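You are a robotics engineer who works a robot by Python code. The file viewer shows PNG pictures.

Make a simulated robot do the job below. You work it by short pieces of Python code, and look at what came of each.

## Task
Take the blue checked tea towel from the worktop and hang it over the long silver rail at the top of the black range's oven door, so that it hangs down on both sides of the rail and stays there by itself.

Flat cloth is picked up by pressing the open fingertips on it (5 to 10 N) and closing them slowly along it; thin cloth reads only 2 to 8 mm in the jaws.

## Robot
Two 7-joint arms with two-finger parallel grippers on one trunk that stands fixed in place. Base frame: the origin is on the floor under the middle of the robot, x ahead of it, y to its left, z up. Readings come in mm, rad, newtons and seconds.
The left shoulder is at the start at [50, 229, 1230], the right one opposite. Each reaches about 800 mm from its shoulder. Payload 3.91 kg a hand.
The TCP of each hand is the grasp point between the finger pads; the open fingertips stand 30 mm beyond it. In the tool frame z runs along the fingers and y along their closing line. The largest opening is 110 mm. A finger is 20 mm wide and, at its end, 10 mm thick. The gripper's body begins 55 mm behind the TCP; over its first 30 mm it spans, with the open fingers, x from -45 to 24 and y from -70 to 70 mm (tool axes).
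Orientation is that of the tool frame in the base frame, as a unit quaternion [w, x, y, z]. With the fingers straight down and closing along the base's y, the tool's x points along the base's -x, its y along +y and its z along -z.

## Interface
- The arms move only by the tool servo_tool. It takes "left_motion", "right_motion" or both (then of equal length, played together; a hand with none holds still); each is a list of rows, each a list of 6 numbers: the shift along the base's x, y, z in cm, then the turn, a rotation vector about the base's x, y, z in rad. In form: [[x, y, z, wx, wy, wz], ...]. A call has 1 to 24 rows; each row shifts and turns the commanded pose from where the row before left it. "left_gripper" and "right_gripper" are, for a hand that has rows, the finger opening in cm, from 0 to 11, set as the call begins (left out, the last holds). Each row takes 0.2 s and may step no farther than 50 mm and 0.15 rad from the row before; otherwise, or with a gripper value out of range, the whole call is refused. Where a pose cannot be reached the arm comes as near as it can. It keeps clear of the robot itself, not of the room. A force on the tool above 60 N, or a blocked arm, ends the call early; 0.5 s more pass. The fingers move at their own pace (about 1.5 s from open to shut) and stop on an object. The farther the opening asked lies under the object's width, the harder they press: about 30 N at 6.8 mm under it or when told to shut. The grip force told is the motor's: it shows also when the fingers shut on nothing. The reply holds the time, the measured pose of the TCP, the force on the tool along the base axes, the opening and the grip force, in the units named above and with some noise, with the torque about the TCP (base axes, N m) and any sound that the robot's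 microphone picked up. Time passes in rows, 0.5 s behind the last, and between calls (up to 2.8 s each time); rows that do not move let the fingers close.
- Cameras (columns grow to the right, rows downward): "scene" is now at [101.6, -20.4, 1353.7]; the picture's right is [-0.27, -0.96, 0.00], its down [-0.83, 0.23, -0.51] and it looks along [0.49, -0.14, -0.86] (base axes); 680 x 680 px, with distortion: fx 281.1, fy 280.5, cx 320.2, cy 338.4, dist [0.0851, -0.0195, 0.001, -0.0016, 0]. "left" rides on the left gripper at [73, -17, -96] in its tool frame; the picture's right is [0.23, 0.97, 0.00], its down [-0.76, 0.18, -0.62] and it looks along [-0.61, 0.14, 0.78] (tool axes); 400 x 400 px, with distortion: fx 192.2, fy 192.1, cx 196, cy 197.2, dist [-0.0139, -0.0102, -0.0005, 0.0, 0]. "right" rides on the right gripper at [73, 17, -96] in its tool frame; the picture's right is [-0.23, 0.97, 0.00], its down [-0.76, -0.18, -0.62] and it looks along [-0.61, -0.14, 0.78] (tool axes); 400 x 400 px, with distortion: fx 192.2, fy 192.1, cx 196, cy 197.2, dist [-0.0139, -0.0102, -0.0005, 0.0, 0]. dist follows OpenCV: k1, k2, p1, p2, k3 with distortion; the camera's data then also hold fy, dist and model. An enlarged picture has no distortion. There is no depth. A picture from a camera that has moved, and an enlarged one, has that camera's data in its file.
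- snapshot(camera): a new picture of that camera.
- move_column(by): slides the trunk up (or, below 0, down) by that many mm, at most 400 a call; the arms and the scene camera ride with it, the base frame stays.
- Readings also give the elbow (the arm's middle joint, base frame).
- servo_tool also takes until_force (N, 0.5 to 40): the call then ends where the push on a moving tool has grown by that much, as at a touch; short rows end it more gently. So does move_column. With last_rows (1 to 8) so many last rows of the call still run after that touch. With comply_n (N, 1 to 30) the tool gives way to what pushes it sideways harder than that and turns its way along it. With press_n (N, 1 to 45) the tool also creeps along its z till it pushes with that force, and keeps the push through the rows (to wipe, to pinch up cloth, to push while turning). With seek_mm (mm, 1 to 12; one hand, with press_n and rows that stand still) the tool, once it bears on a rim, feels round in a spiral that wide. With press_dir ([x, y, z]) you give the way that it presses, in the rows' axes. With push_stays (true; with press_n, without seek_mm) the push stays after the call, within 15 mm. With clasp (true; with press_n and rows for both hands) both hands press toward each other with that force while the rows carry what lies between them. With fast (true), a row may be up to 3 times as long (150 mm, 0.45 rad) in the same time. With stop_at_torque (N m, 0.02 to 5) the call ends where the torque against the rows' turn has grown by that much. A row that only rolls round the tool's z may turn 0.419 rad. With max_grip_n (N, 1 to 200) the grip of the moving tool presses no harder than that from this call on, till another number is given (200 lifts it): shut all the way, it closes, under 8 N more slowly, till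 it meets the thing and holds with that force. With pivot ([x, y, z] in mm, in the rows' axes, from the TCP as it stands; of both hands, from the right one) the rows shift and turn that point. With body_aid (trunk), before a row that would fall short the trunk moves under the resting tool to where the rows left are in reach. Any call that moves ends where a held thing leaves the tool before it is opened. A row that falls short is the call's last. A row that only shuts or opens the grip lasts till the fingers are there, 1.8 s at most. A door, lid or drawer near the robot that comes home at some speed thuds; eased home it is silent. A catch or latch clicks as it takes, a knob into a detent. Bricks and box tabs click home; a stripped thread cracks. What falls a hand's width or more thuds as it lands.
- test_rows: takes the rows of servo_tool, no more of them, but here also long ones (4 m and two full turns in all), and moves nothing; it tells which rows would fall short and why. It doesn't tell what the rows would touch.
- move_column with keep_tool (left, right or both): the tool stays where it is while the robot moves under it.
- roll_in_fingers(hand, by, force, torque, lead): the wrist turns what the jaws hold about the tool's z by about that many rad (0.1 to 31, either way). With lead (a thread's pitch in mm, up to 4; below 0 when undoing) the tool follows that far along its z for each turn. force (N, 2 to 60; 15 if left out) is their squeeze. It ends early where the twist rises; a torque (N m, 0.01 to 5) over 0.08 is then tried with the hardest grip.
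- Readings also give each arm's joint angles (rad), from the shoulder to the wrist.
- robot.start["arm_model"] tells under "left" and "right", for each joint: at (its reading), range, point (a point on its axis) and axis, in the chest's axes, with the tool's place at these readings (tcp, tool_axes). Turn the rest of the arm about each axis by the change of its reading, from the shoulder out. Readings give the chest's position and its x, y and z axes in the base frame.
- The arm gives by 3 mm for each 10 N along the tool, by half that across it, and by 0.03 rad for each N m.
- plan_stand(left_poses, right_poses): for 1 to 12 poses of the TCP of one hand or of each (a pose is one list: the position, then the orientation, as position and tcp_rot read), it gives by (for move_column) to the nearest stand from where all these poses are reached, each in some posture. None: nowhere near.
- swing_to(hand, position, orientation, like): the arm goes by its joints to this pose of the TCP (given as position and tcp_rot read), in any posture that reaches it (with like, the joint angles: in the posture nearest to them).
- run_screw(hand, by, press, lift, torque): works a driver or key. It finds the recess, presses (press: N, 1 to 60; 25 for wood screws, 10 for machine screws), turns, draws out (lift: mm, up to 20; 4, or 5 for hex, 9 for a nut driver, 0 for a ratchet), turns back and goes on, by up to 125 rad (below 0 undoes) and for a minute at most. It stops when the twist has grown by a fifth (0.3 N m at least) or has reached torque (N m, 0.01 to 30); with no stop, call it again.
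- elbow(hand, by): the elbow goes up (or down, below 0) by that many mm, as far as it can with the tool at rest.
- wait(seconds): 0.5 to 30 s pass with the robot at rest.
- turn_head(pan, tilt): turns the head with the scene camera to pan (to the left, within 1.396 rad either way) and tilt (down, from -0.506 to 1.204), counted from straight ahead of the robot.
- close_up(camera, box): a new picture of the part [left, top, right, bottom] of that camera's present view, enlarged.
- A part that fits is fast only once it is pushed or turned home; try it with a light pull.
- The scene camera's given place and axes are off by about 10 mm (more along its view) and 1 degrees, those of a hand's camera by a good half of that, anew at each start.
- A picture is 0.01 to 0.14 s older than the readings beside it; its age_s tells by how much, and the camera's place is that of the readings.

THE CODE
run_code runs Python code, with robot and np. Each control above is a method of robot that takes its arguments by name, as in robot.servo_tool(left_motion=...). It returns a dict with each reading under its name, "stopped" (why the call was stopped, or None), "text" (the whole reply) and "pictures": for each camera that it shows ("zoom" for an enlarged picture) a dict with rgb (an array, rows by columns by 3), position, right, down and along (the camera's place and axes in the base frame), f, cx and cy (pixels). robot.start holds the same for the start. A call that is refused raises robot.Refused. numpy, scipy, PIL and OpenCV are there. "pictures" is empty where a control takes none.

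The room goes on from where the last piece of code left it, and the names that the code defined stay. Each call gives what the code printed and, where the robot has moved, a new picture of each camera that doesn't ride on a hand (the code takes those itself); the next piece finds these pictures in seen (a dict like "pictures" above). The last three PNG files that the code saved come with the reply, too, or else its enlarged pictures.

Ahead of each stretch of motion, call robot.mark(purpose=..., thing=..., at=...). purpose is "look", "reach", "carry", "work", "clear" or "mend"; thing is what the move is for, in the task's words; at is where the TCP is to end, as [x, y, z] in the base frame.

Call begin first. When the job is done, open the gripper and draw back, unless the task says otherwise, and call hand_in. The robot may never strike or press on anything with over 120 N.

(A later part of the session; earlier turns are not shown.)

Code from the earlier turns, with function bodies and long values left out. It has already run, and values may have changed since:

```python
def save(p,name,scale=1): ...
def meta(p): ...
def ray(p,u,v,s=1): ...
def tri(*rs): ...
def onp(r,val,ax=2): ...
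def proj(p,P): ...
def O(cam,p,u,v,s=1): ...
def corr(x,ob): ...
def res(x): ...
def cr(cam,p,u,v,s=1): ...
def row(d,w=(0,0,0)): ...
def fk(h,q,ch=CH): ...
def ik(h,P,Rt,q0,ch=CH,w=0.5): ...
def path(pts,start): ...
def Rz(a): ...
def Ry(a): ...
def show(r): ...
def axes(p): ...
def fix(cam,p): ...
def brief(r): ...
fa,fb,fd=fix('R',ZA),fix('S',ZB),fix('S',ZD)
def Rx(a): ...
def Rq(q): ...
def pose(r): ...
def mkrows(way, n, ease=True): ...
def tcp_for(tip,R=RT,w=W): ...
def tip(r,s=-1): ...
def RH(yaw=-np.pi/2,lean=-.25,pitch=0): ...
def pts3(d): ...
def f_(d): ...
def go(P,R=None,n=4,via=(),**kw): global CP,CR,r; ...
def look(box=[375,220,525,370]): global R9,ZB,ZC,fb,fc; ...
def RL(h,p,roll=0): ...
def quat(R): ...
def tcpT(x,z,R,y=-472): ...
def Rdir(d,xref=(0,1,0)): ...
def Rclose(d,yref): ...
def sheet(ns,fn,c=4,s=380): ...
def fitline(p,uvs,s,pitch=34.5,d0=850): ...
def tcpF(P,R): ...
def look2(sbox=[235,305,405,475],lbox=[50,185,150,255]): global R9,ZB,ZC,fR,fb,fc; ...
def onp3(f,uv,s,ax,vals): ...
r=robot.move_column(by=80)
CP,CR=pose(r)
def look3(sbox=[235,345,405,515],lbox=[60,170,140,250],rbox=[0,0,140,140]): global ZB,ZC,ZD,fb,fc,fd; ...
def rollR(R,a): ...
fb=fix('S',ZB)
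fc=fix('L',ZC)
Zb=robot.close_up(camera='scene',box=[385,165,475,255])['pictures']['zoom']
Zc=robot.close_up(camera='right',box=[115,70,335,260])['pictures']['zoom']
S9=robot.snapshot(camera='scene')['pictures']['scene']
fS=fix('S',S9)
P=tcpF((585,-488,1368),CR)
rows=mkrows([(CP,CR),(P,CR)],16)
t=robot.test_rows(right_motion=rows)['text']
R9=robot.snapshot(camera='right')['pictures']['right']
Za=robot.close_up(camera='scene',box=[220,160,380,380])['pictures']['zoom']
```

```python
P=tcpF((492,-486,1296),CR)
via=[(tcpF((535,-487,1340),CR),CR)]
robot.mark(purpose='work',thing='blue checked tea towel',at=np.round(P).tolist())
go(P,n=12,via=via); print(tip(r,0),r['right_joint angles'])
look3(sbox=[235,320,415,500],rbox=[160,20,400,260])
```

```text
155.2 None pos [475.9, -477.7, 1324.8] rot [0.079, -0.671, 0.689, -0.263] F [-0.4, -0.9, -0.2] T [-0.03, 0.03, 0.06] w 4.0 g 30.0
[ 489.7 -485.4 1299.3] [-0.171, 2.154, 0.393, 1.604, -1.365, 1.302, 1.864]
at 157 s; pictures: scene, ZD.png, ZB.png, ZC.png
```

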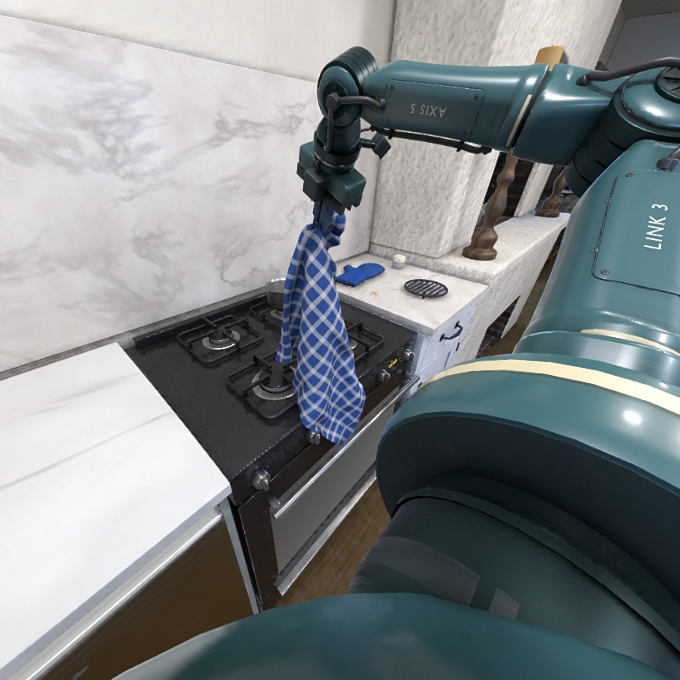

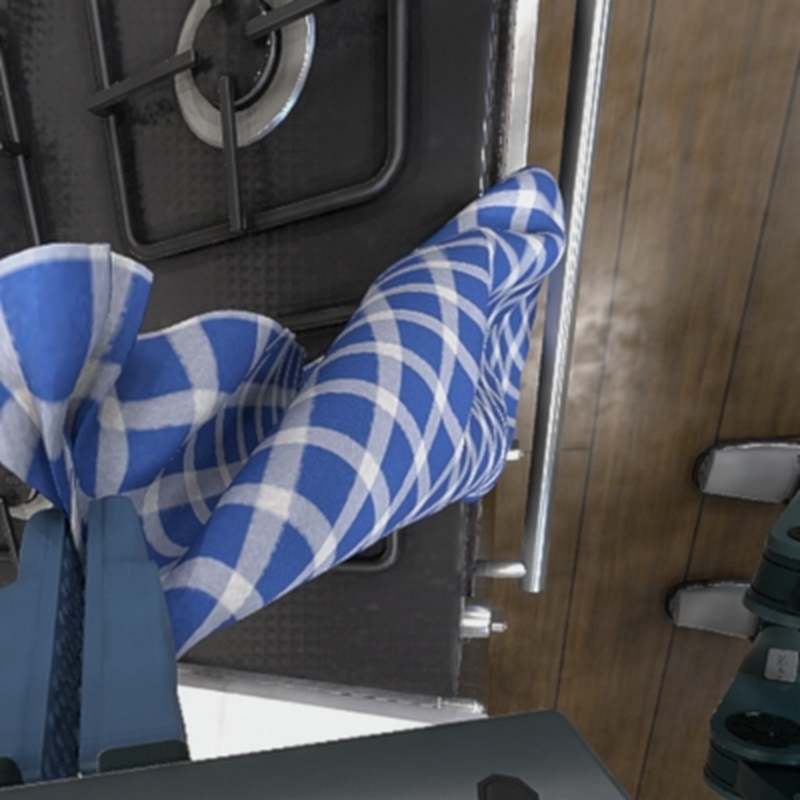

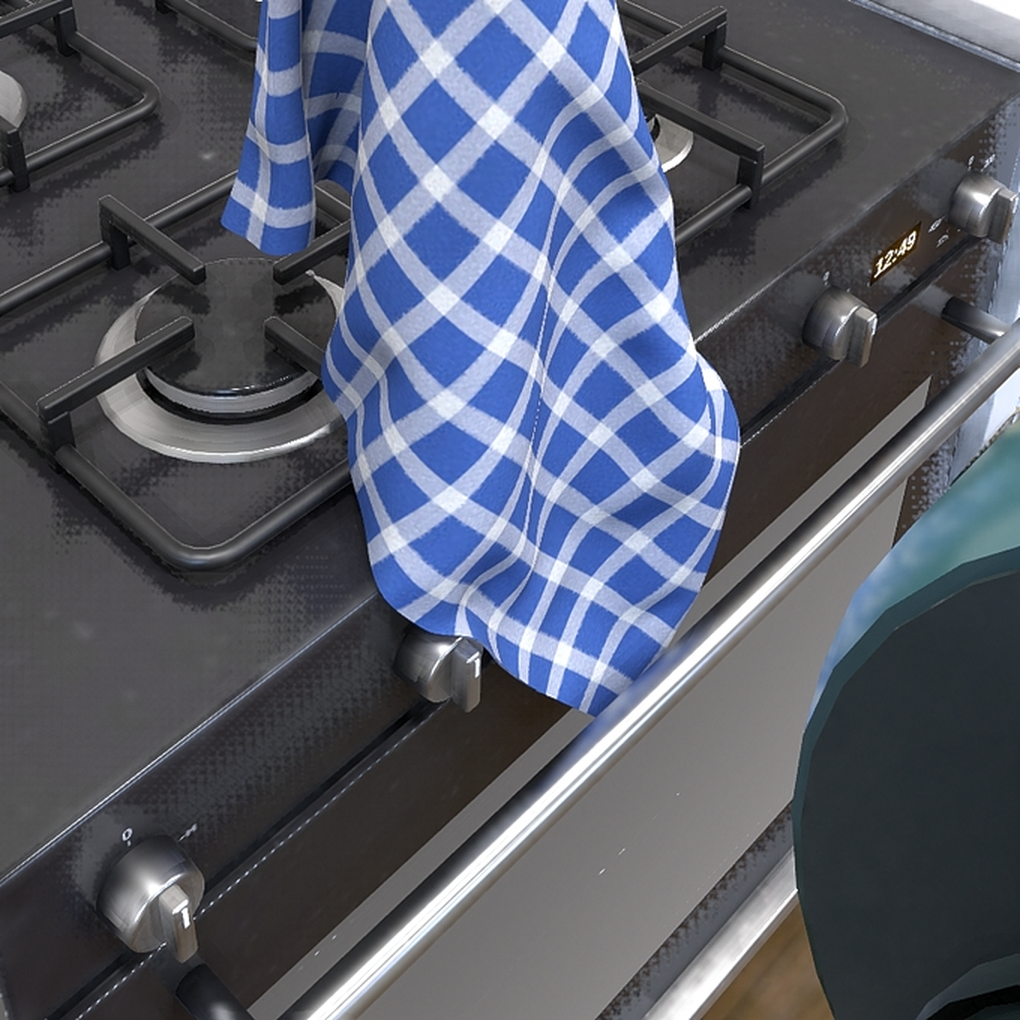

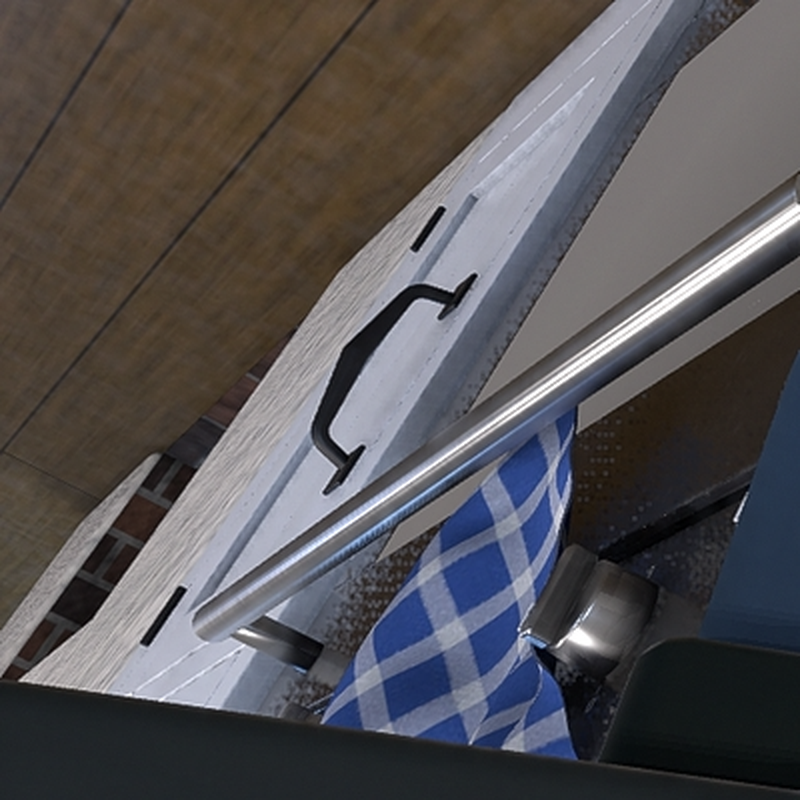

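```python
P=tcpF((440,-484,1215),CR)
via=[(tcpF((460,-485,1265),CR),CR)]
robot.mark(purpose='work',thing='blue checked tea towel',at=np.round(P).tolist())
go(P,n=10,via=via); print(tip(r,0),r['right_joint angles'])
look3(sbox=[245,330,425,510],rbox=[160,20,400,260])
```

```text
159.0 None pos [425.2, -475.6, 1243.4] rot [0.079, -0.671, 0.689, -0.263] F [-0.1, -0.2, 0.4] T [0.0, 0.01, 0.03] w 4.0 g 30.4
[ 439.  -483.3 1217.9] [0.14, 1.883, 0.12, 1.937, -1.618, 1.346, 2.007]
at 159 s; pictures: scene, ZD.png, ZB.png, ZC.png
```

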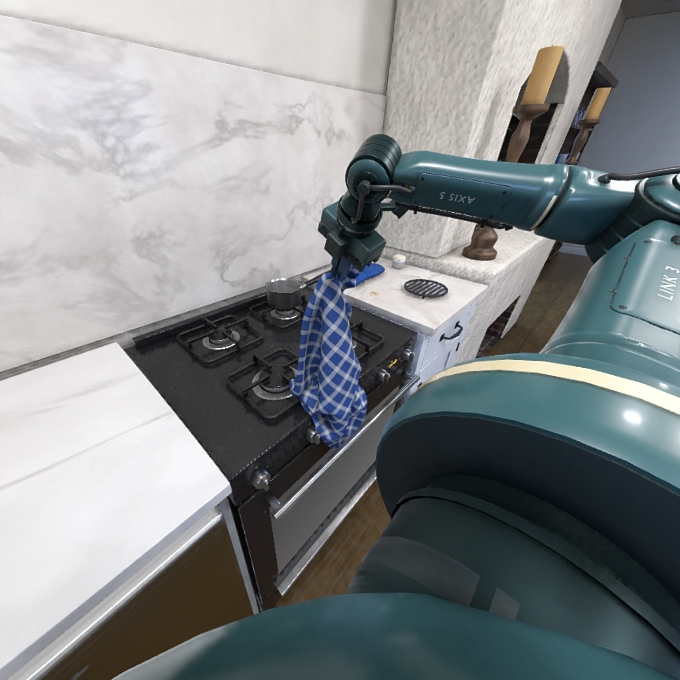

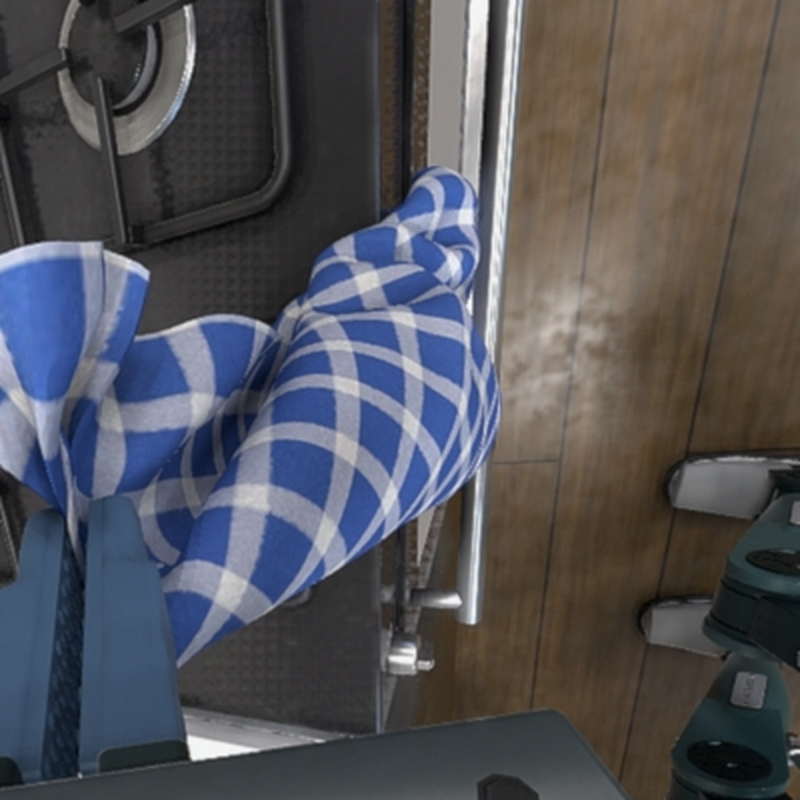

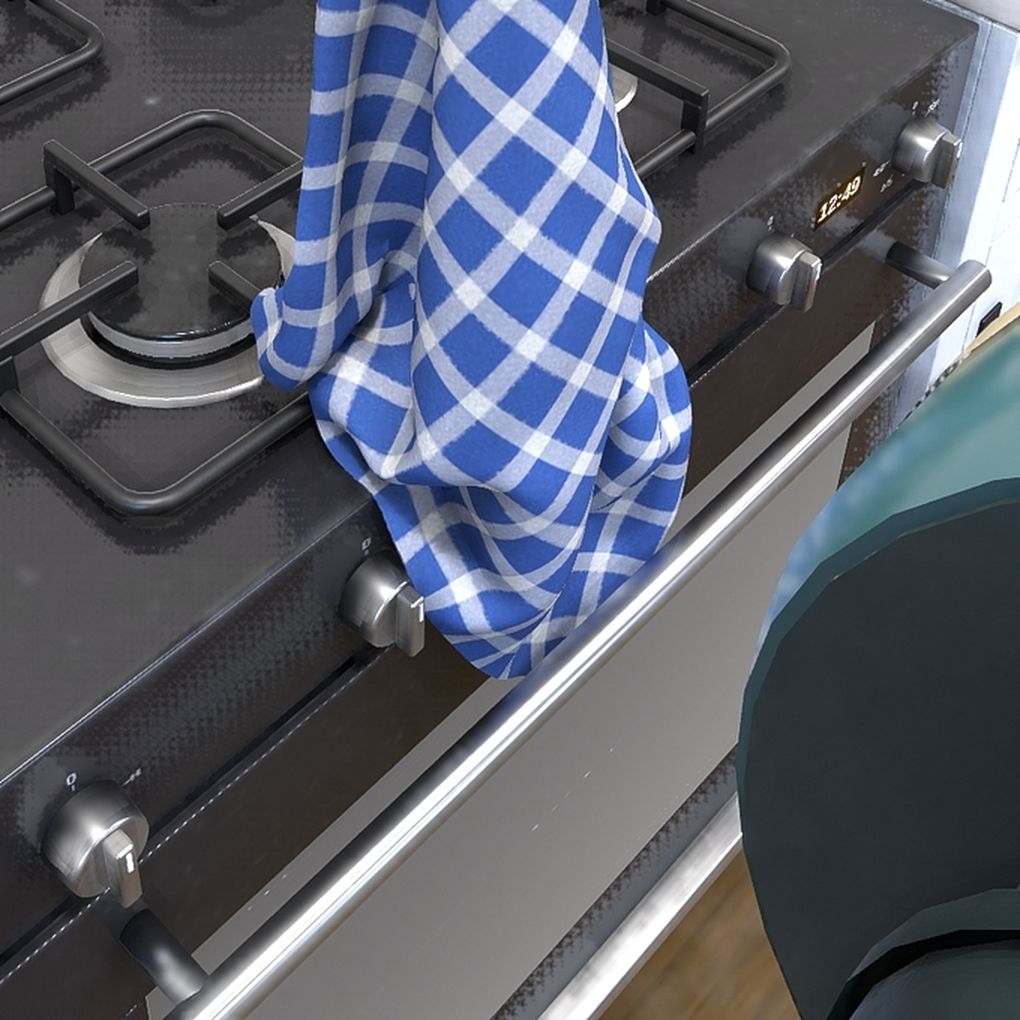

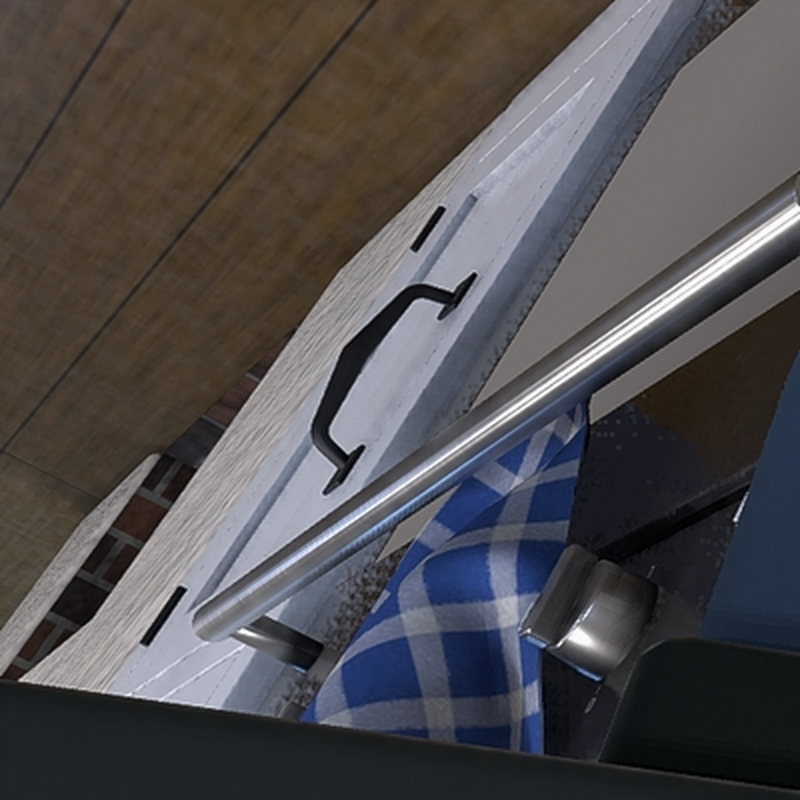

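```python
P=tcpF((425,-436,1342),CR)
via=[(tcpF((436,-474,1310),CR),CR)]
rows=mkrows([(CP,CR),via[0],(P,CR)],12)
t=robot.test_rows(right_motion=rows)['text']; print(t)
if t.startswith('every'):
    robot.mark(purpose='mend',thing='blue checked tea towel',at=np.round(P).tolist())
    go(P,n=12,via=via); print(tip(r,0),r['right_joint angles'])
    look3(sbox=[235,330,415,510],rbox=[160,20,400,260])
```

```text
every row is in reach
162.2 None pos [410.7, -428.3, 1369.3] rot [0.079, -0.671, 0.689, -0.262] F [-0.2, -0.6, -0.7] T [0.0, 0.0, 0.05] w 4.0 g 30.0
[ 424.5 -436.  1343.8] [0.077, 2.162, 0.393, 1.794, -1.299, 1.478, 1.977]
at 163 s; pictures: scene, ZD.png, ZB.png, ZC.png
```

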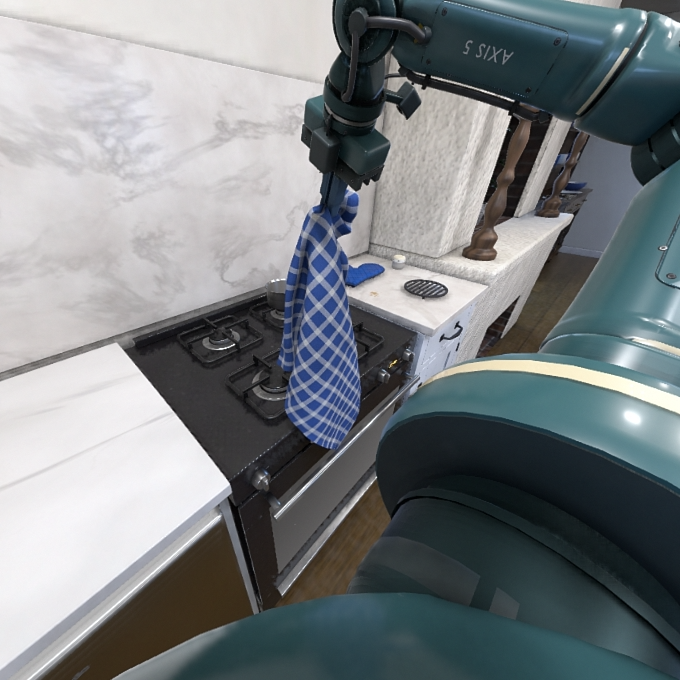

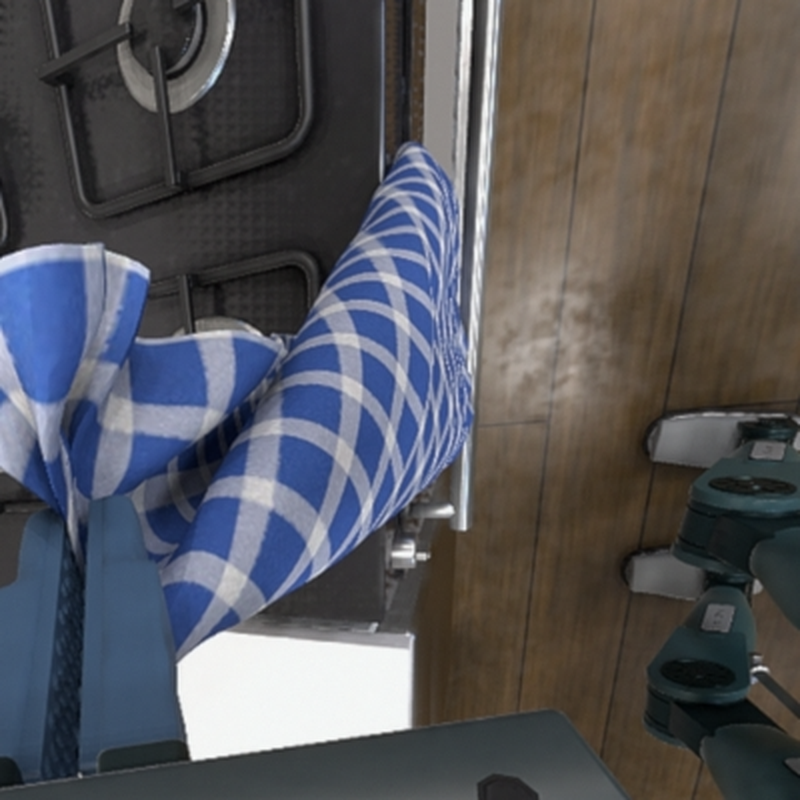

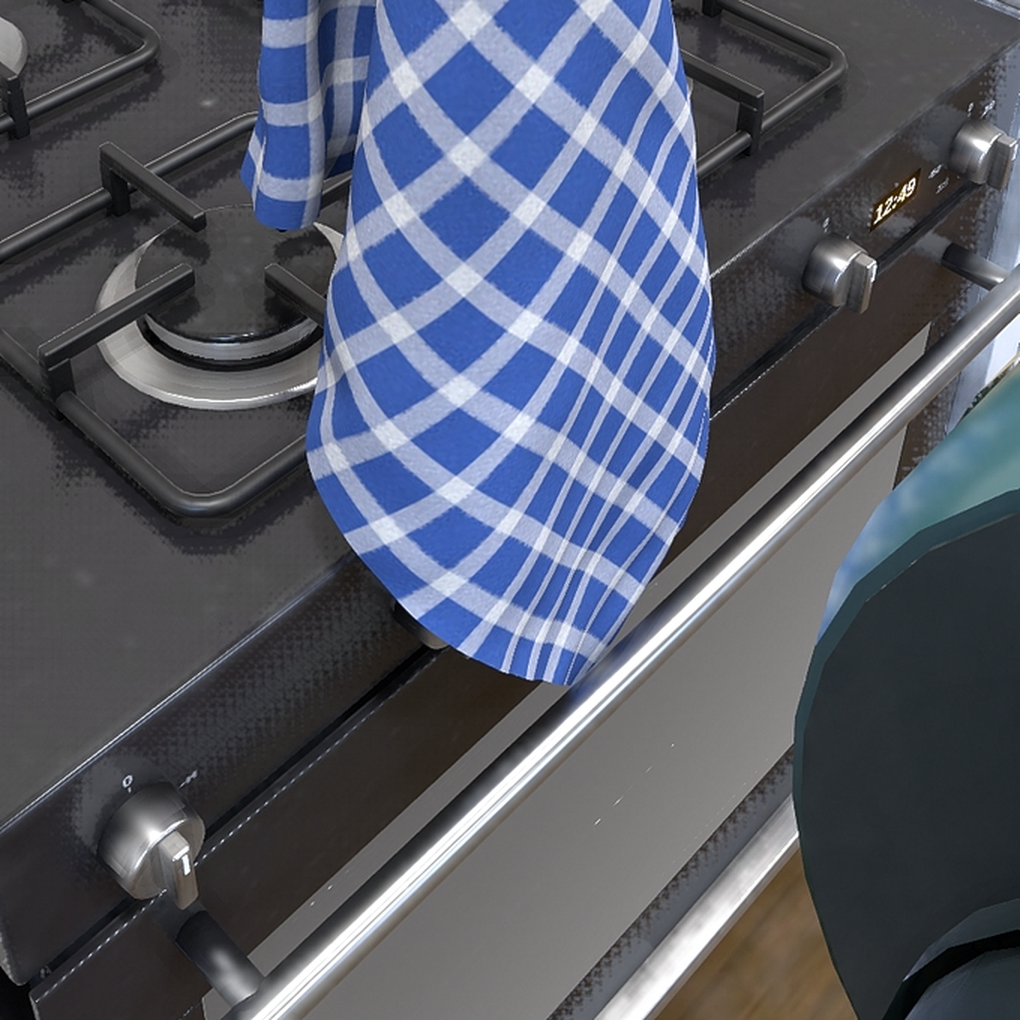

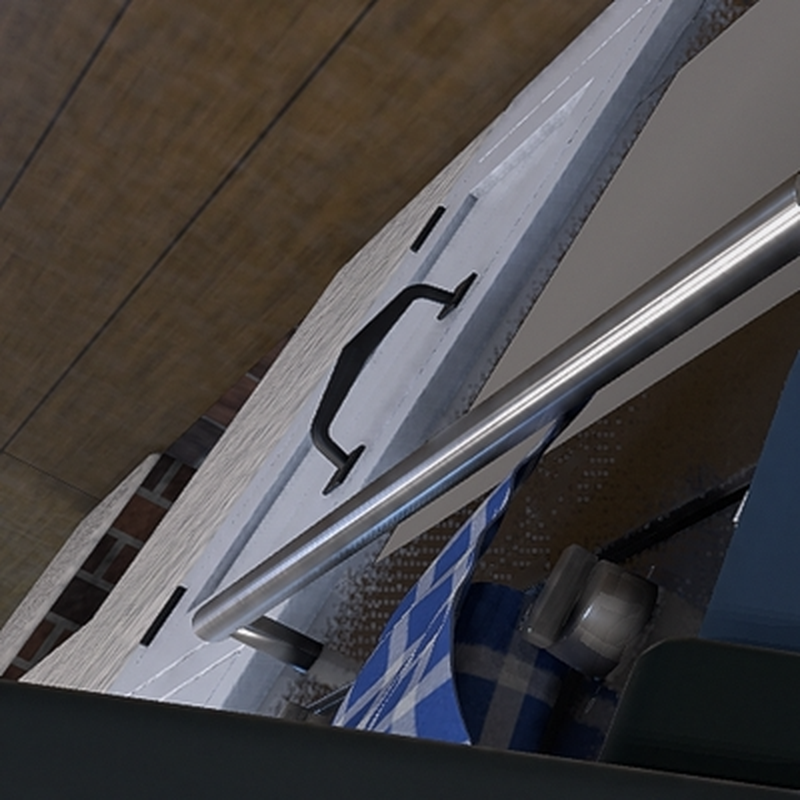

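```python
Za=robot.close_up(camera='right',box=[260,40,330,110])['pictures']['zoom']; save(Za,'Za.png',2.2); fza=fix('R',Za)
Zb=robot.close_up(camera='left',box=[85,205,130,250])['pictures']['zoom']; save(Zb,'Zb.png',2.4); fzb=fix('L',Zb)
Zc=robot.close_up(camera='scene',box=[315,375,385,455])['pictures']['zoom']; save(Zc,'Zc.png',1.4); fzc=fix('S',Zc)
for P in [(385,-545,835),(400,-545,858),(420,-545,858),(405,-568,835),(405,-522,835),(363,-545,754),(420,-545,888),(385,-388,835)]:
    print(P,np.round(proj(fza,P)*2.2),np.round(proj(fzb,P)*2.4),np.round(proj(fzc,P)*1.4))
print(fza['position'])
```

```text
(385, -545, 835) [536. 313.] [260. 722.] [583. 343.]
(400, -545, 858) [442. 325.] [269. 871.] [541. 240.]
(420, -545, 858) [332. 356.] [368. 919.] [474. 196.]
(405, -568, 835) [428. 213.] [315. 792.] [575. 247.]
(405, -522, 835) [425. 470.] [404. 749.] [454. 350.]
(363, -545, 754) [675. 320.] [378. 300.] [623. 620.]
(420, -545, 888) [310. 342.] [ 282. 1071.] [483. 103.]
(385, -388, 835) [ 512. 1112.] [598. 541.] [118. 751.]
[ 341.73135451 -477.47646963 1454.92186857]
at 166 s; pictures: Za.png, Zb.png, Zc.png
```

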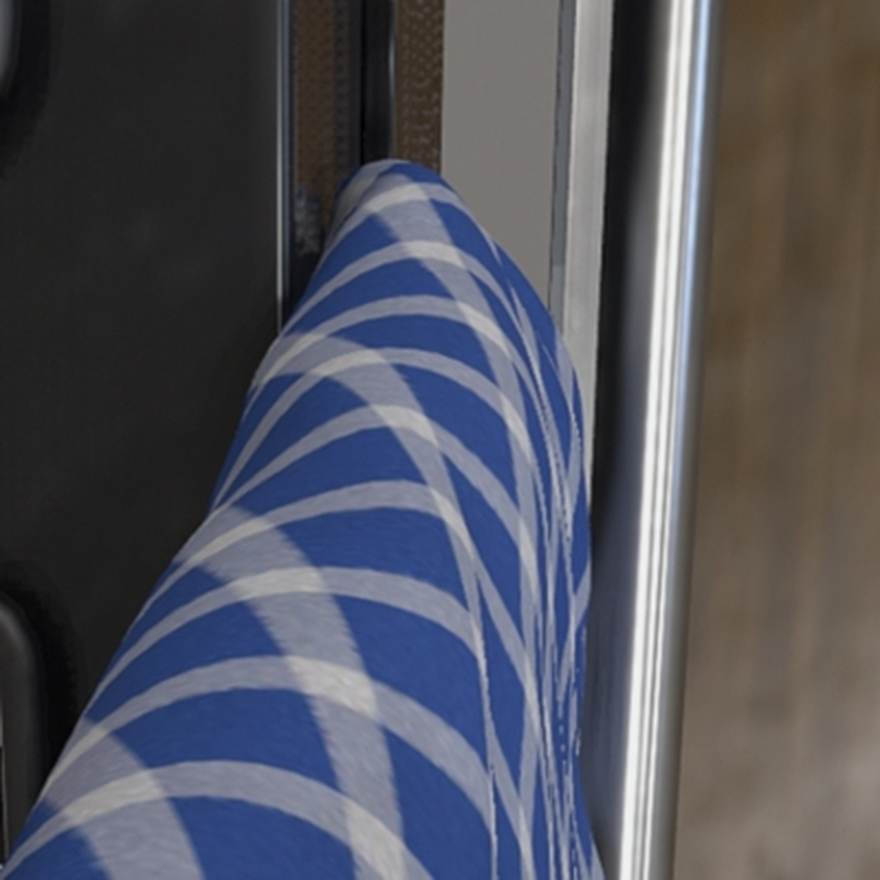

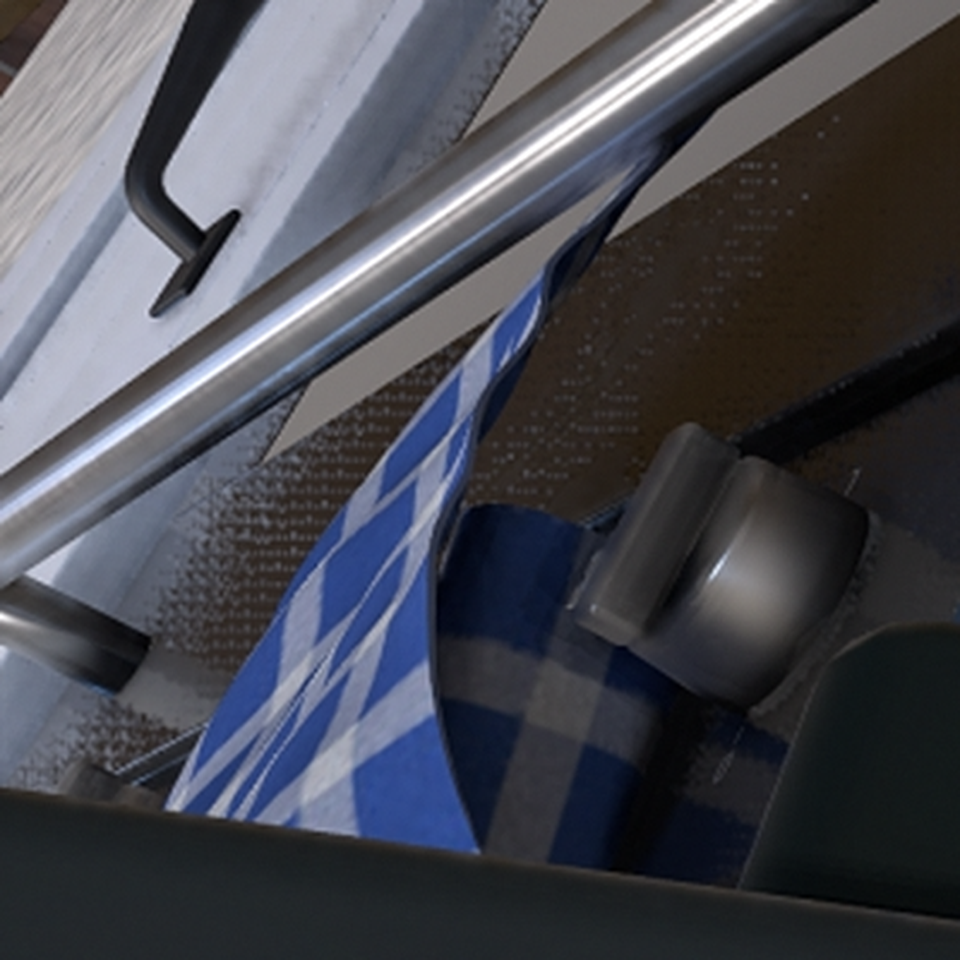

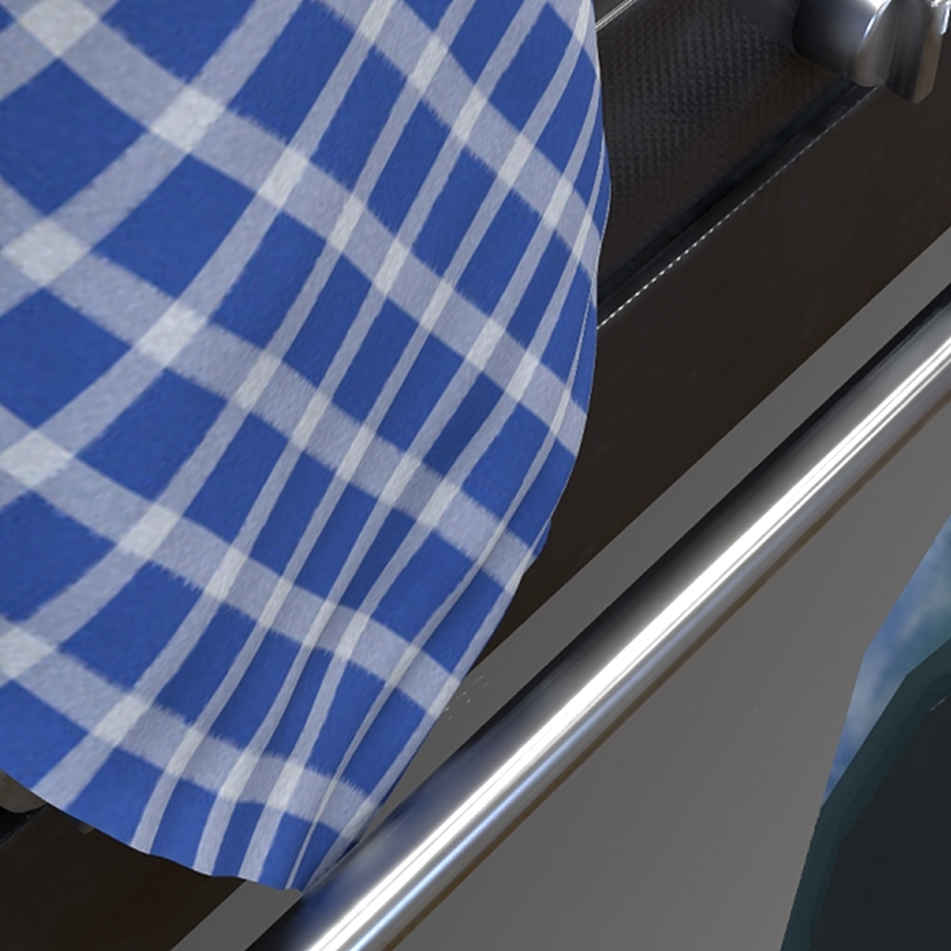

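```python
P=tcpF((425,-380,1343),CR)
rows=mkrows([(CP,CR),(P,CR)],6)
t=robot.test_rows(right_motion=rows)['text']; print(t)
if t.startswith('every'):
    robot.mark(purpose='mend',thing='blue checked tea towel',at=np.round(P).tolist())
    go(P,n=6); print(tip(r,0),r['right_joint angles'])
    look3(sbox=[235,330,415,510],rbox=[160,0,400,240],lbox=[75,185,140,250])
```

```text
every row is in reach
167.5 None pos [411.1, -372.5, 1370.3] rot [0.079, -0.671, 0.689, -0.263] F [-0.4, -0.6, -0.9] T [-0.03, 0.03, 0.03] w 4.0 g 30.2
[ 424.9 -380.2 1344.8] [0.028, 2.272, 0.461, 1.868, -1.223, 1.438, 2.117]
at 169 s; pictures: scene, ZD.png, ZB.png, ZC.png
```

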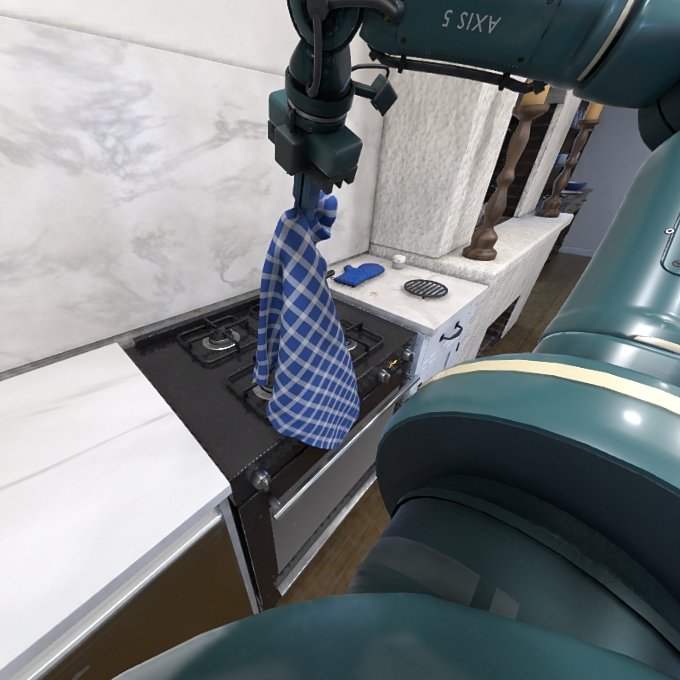

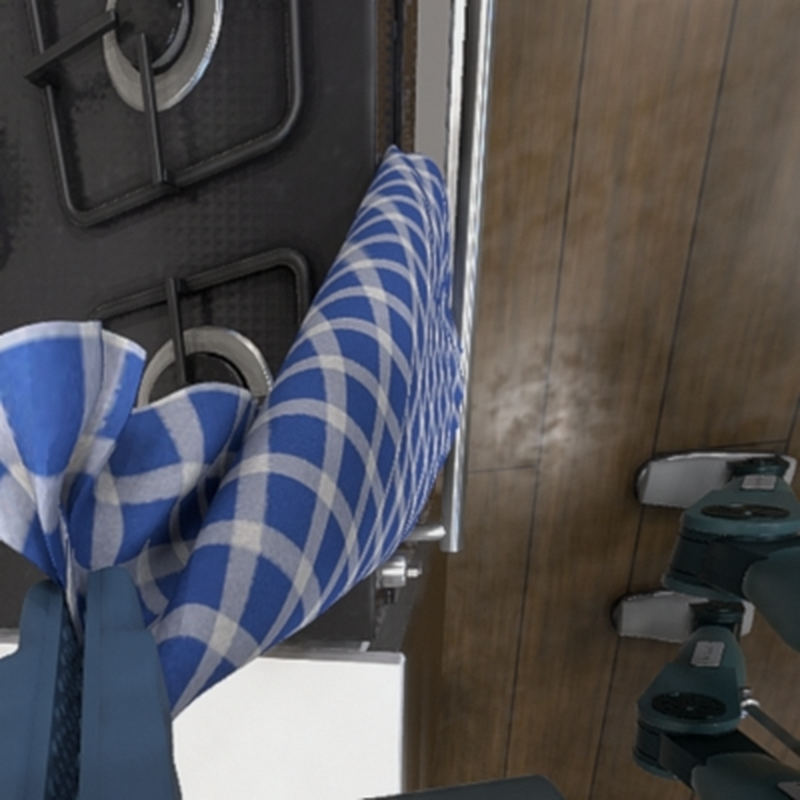

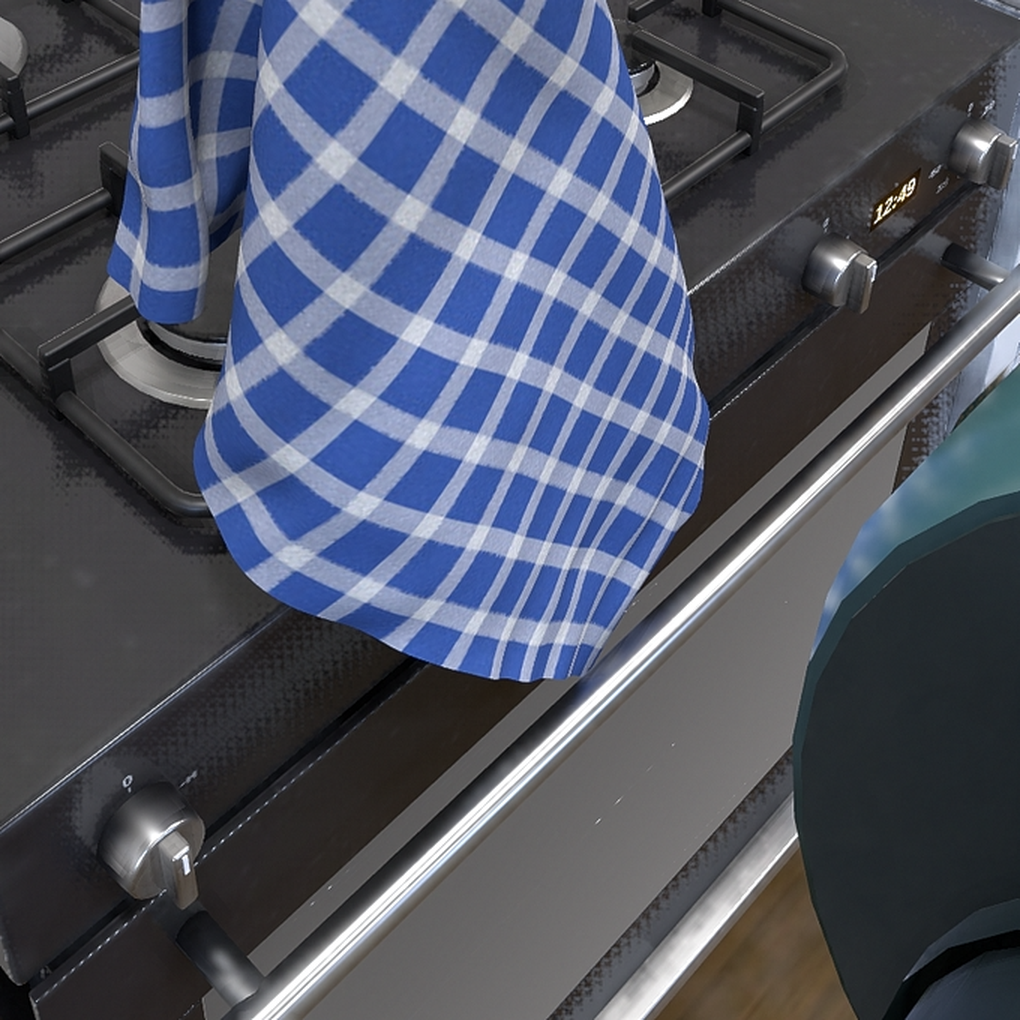

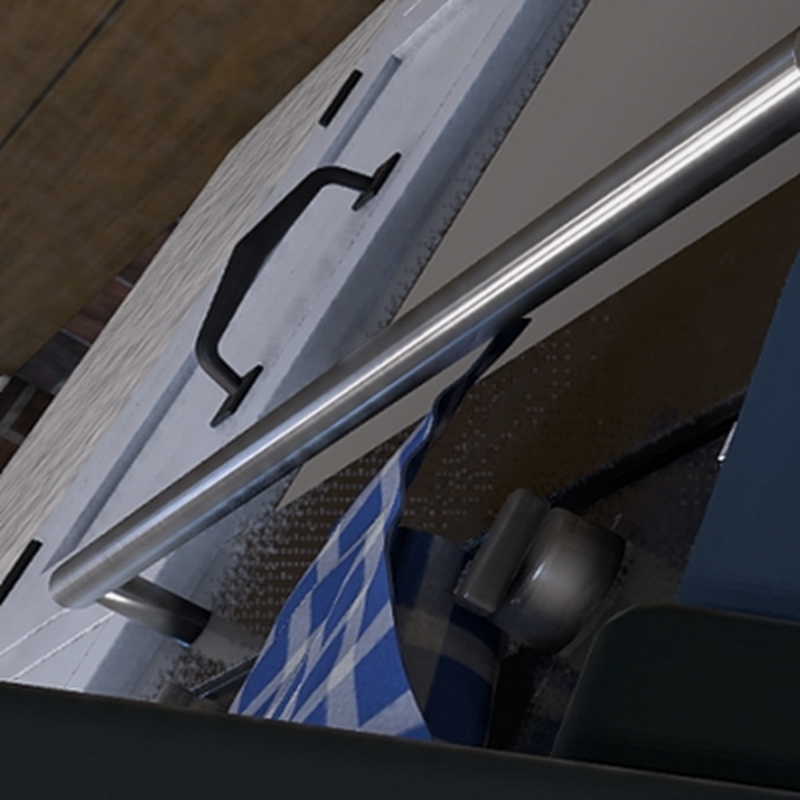

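```python
print([onp(ray(fc,530,320,2),x,0) for x in (373,378,385)])
P=tcpF((462,-305,1324),CR)
rows=mkrows([(CP,CR),(P,CR)],8)
t=robot.test_rows(right_motion=rows)['text']; print(t)
if t.startswith('every'):
    robot.mark(purpose='mend',thing='blue checked tea towel',at=np.round(P).tolist())
    go(P,n=8); print(tip(r,0),r['right_joint angles'])
    look3(sbox=[215,330,405,520],rbox=[160,0,400,240],lbox=[75,185,140,250])
```

```text
[array([ 373. , -417.8,  750.5]), array([ 378. , -441.2,  739. ]), array([ 385. , -474. ,  722.9])]
every row is in reach
172.1 None pos [448.8, -296.6, 1352.2] rot [0.079, -0.671, 0.689, -0.263] F [-1.4, 0.8, -0.9] T [-0.03, 0.03, 0.05] w 4.0 g 30.1
[ 462.6 -304.3 1326.7] [-0.246, 2.396, 0.702, 1.847, -1.241, 1.408, 2.327]
at 173 s; pictures: scene, ZD.png, ZB.png, ZC.png
```

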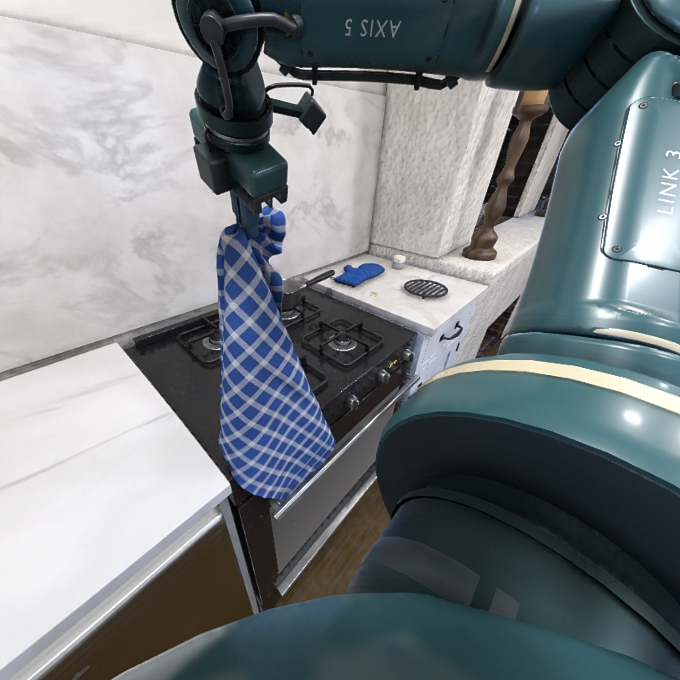

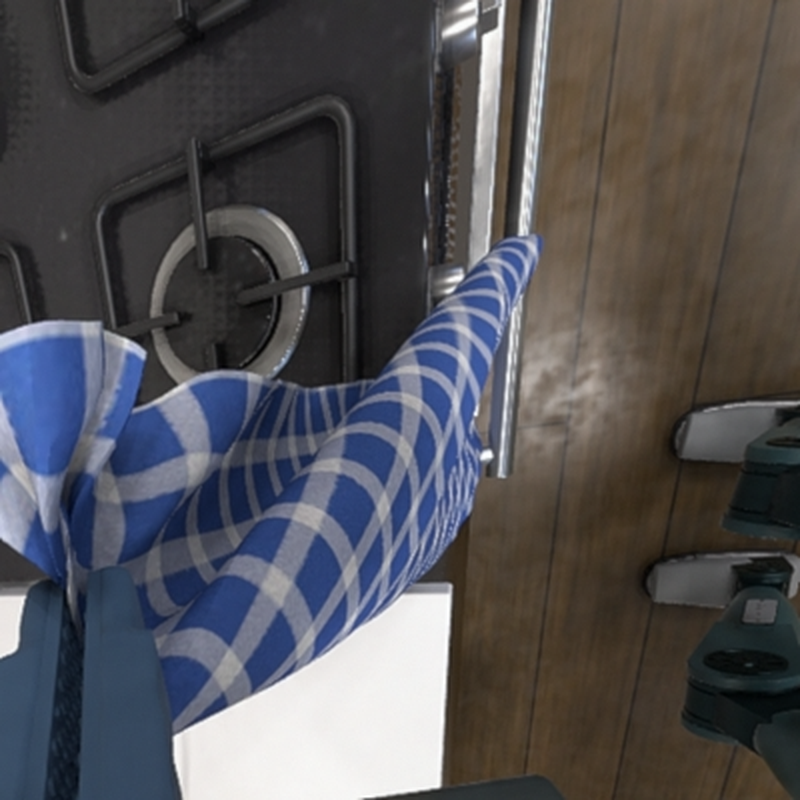

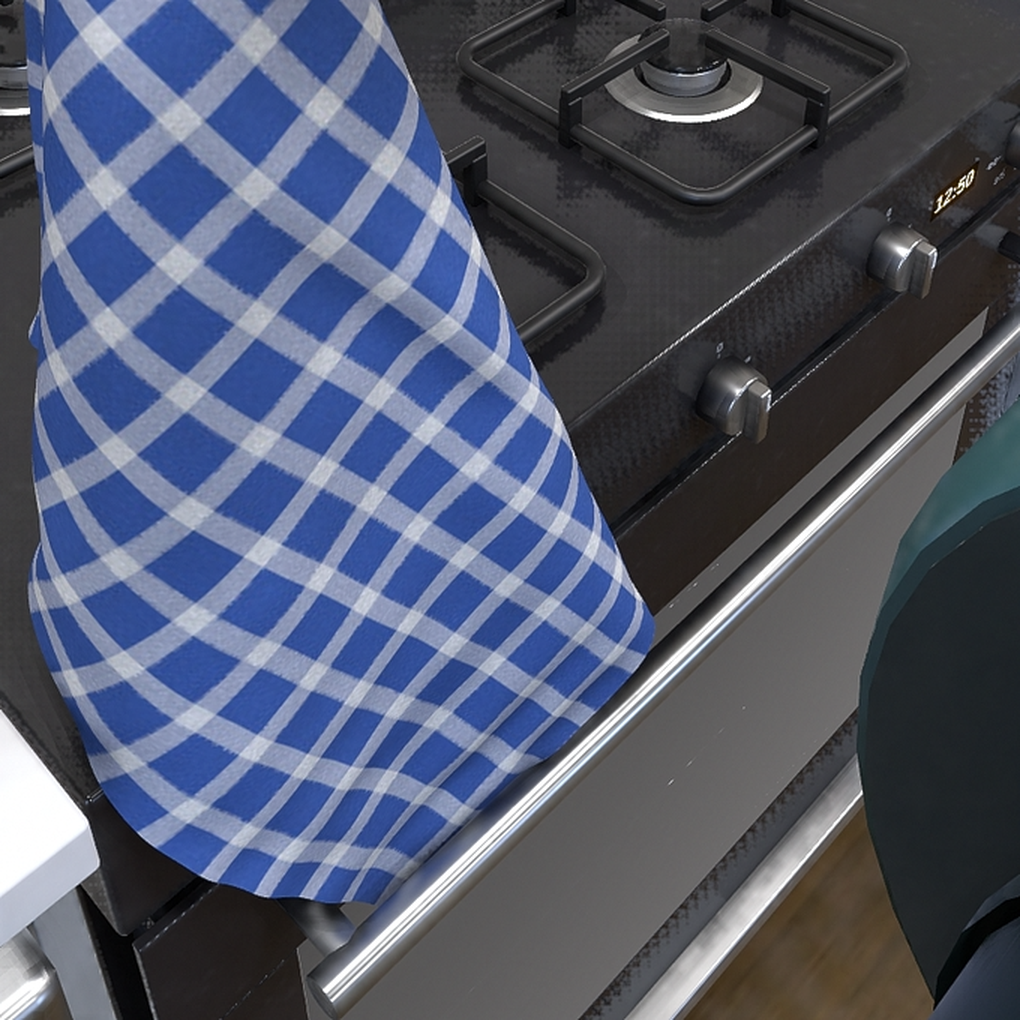

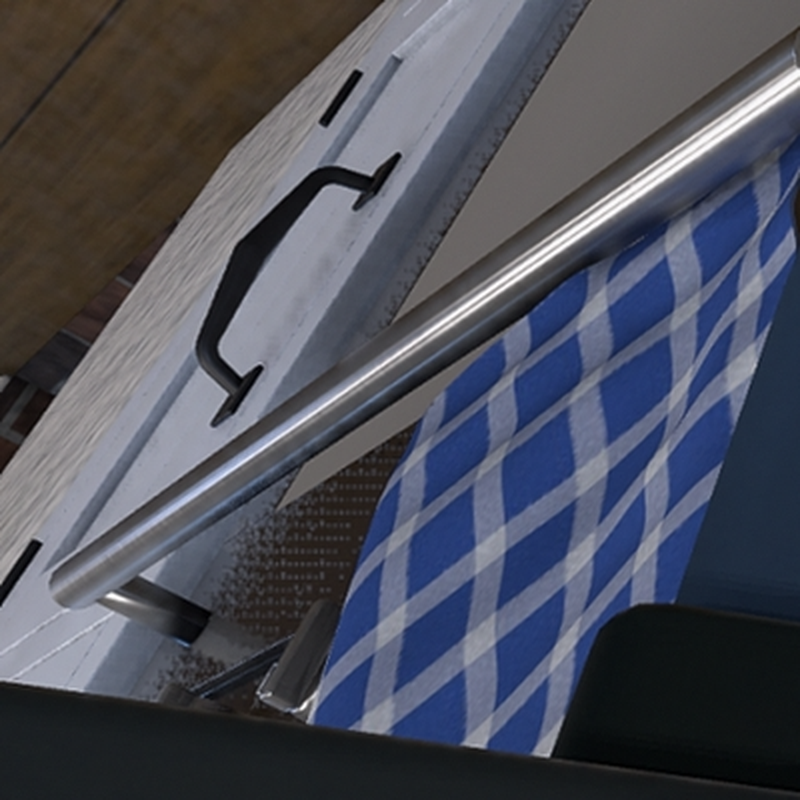

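```python
print('fold tip',tri(ray(fb,653,640,1.5),ray(fd,541,238,2)),tri(ray(fb,650,648,1.5),ray(fc,437,395,2)))
Za=robot.close_up(camera='right',box=[270,45,345,165])['pictures']['zoom']; save(Za,'Za.png',2.4); fza=fix('R',Za)
Zb=robot.close_up(camera='left',box=[100,165,160,225])['pictures']['zoom']; save(Zb,'Zb.png',2.2); fzb=fix('L',Zb)
Zc=robot.close_up(camera='scene',box=[255,425,345,515])['pictures']['zoom']; save(Zc,'Zc.png',1.4); fzc=fix('S',Zc)
```

```text
fold tip (array([ 353.6, -412.7,  802.2]), [2.9, 2.9]) (array([ 359.5, -421. ,  784. ]), [2.0, 2.0])
at 175 s; pictures: Za.png, Zb.png, Zc.png
```

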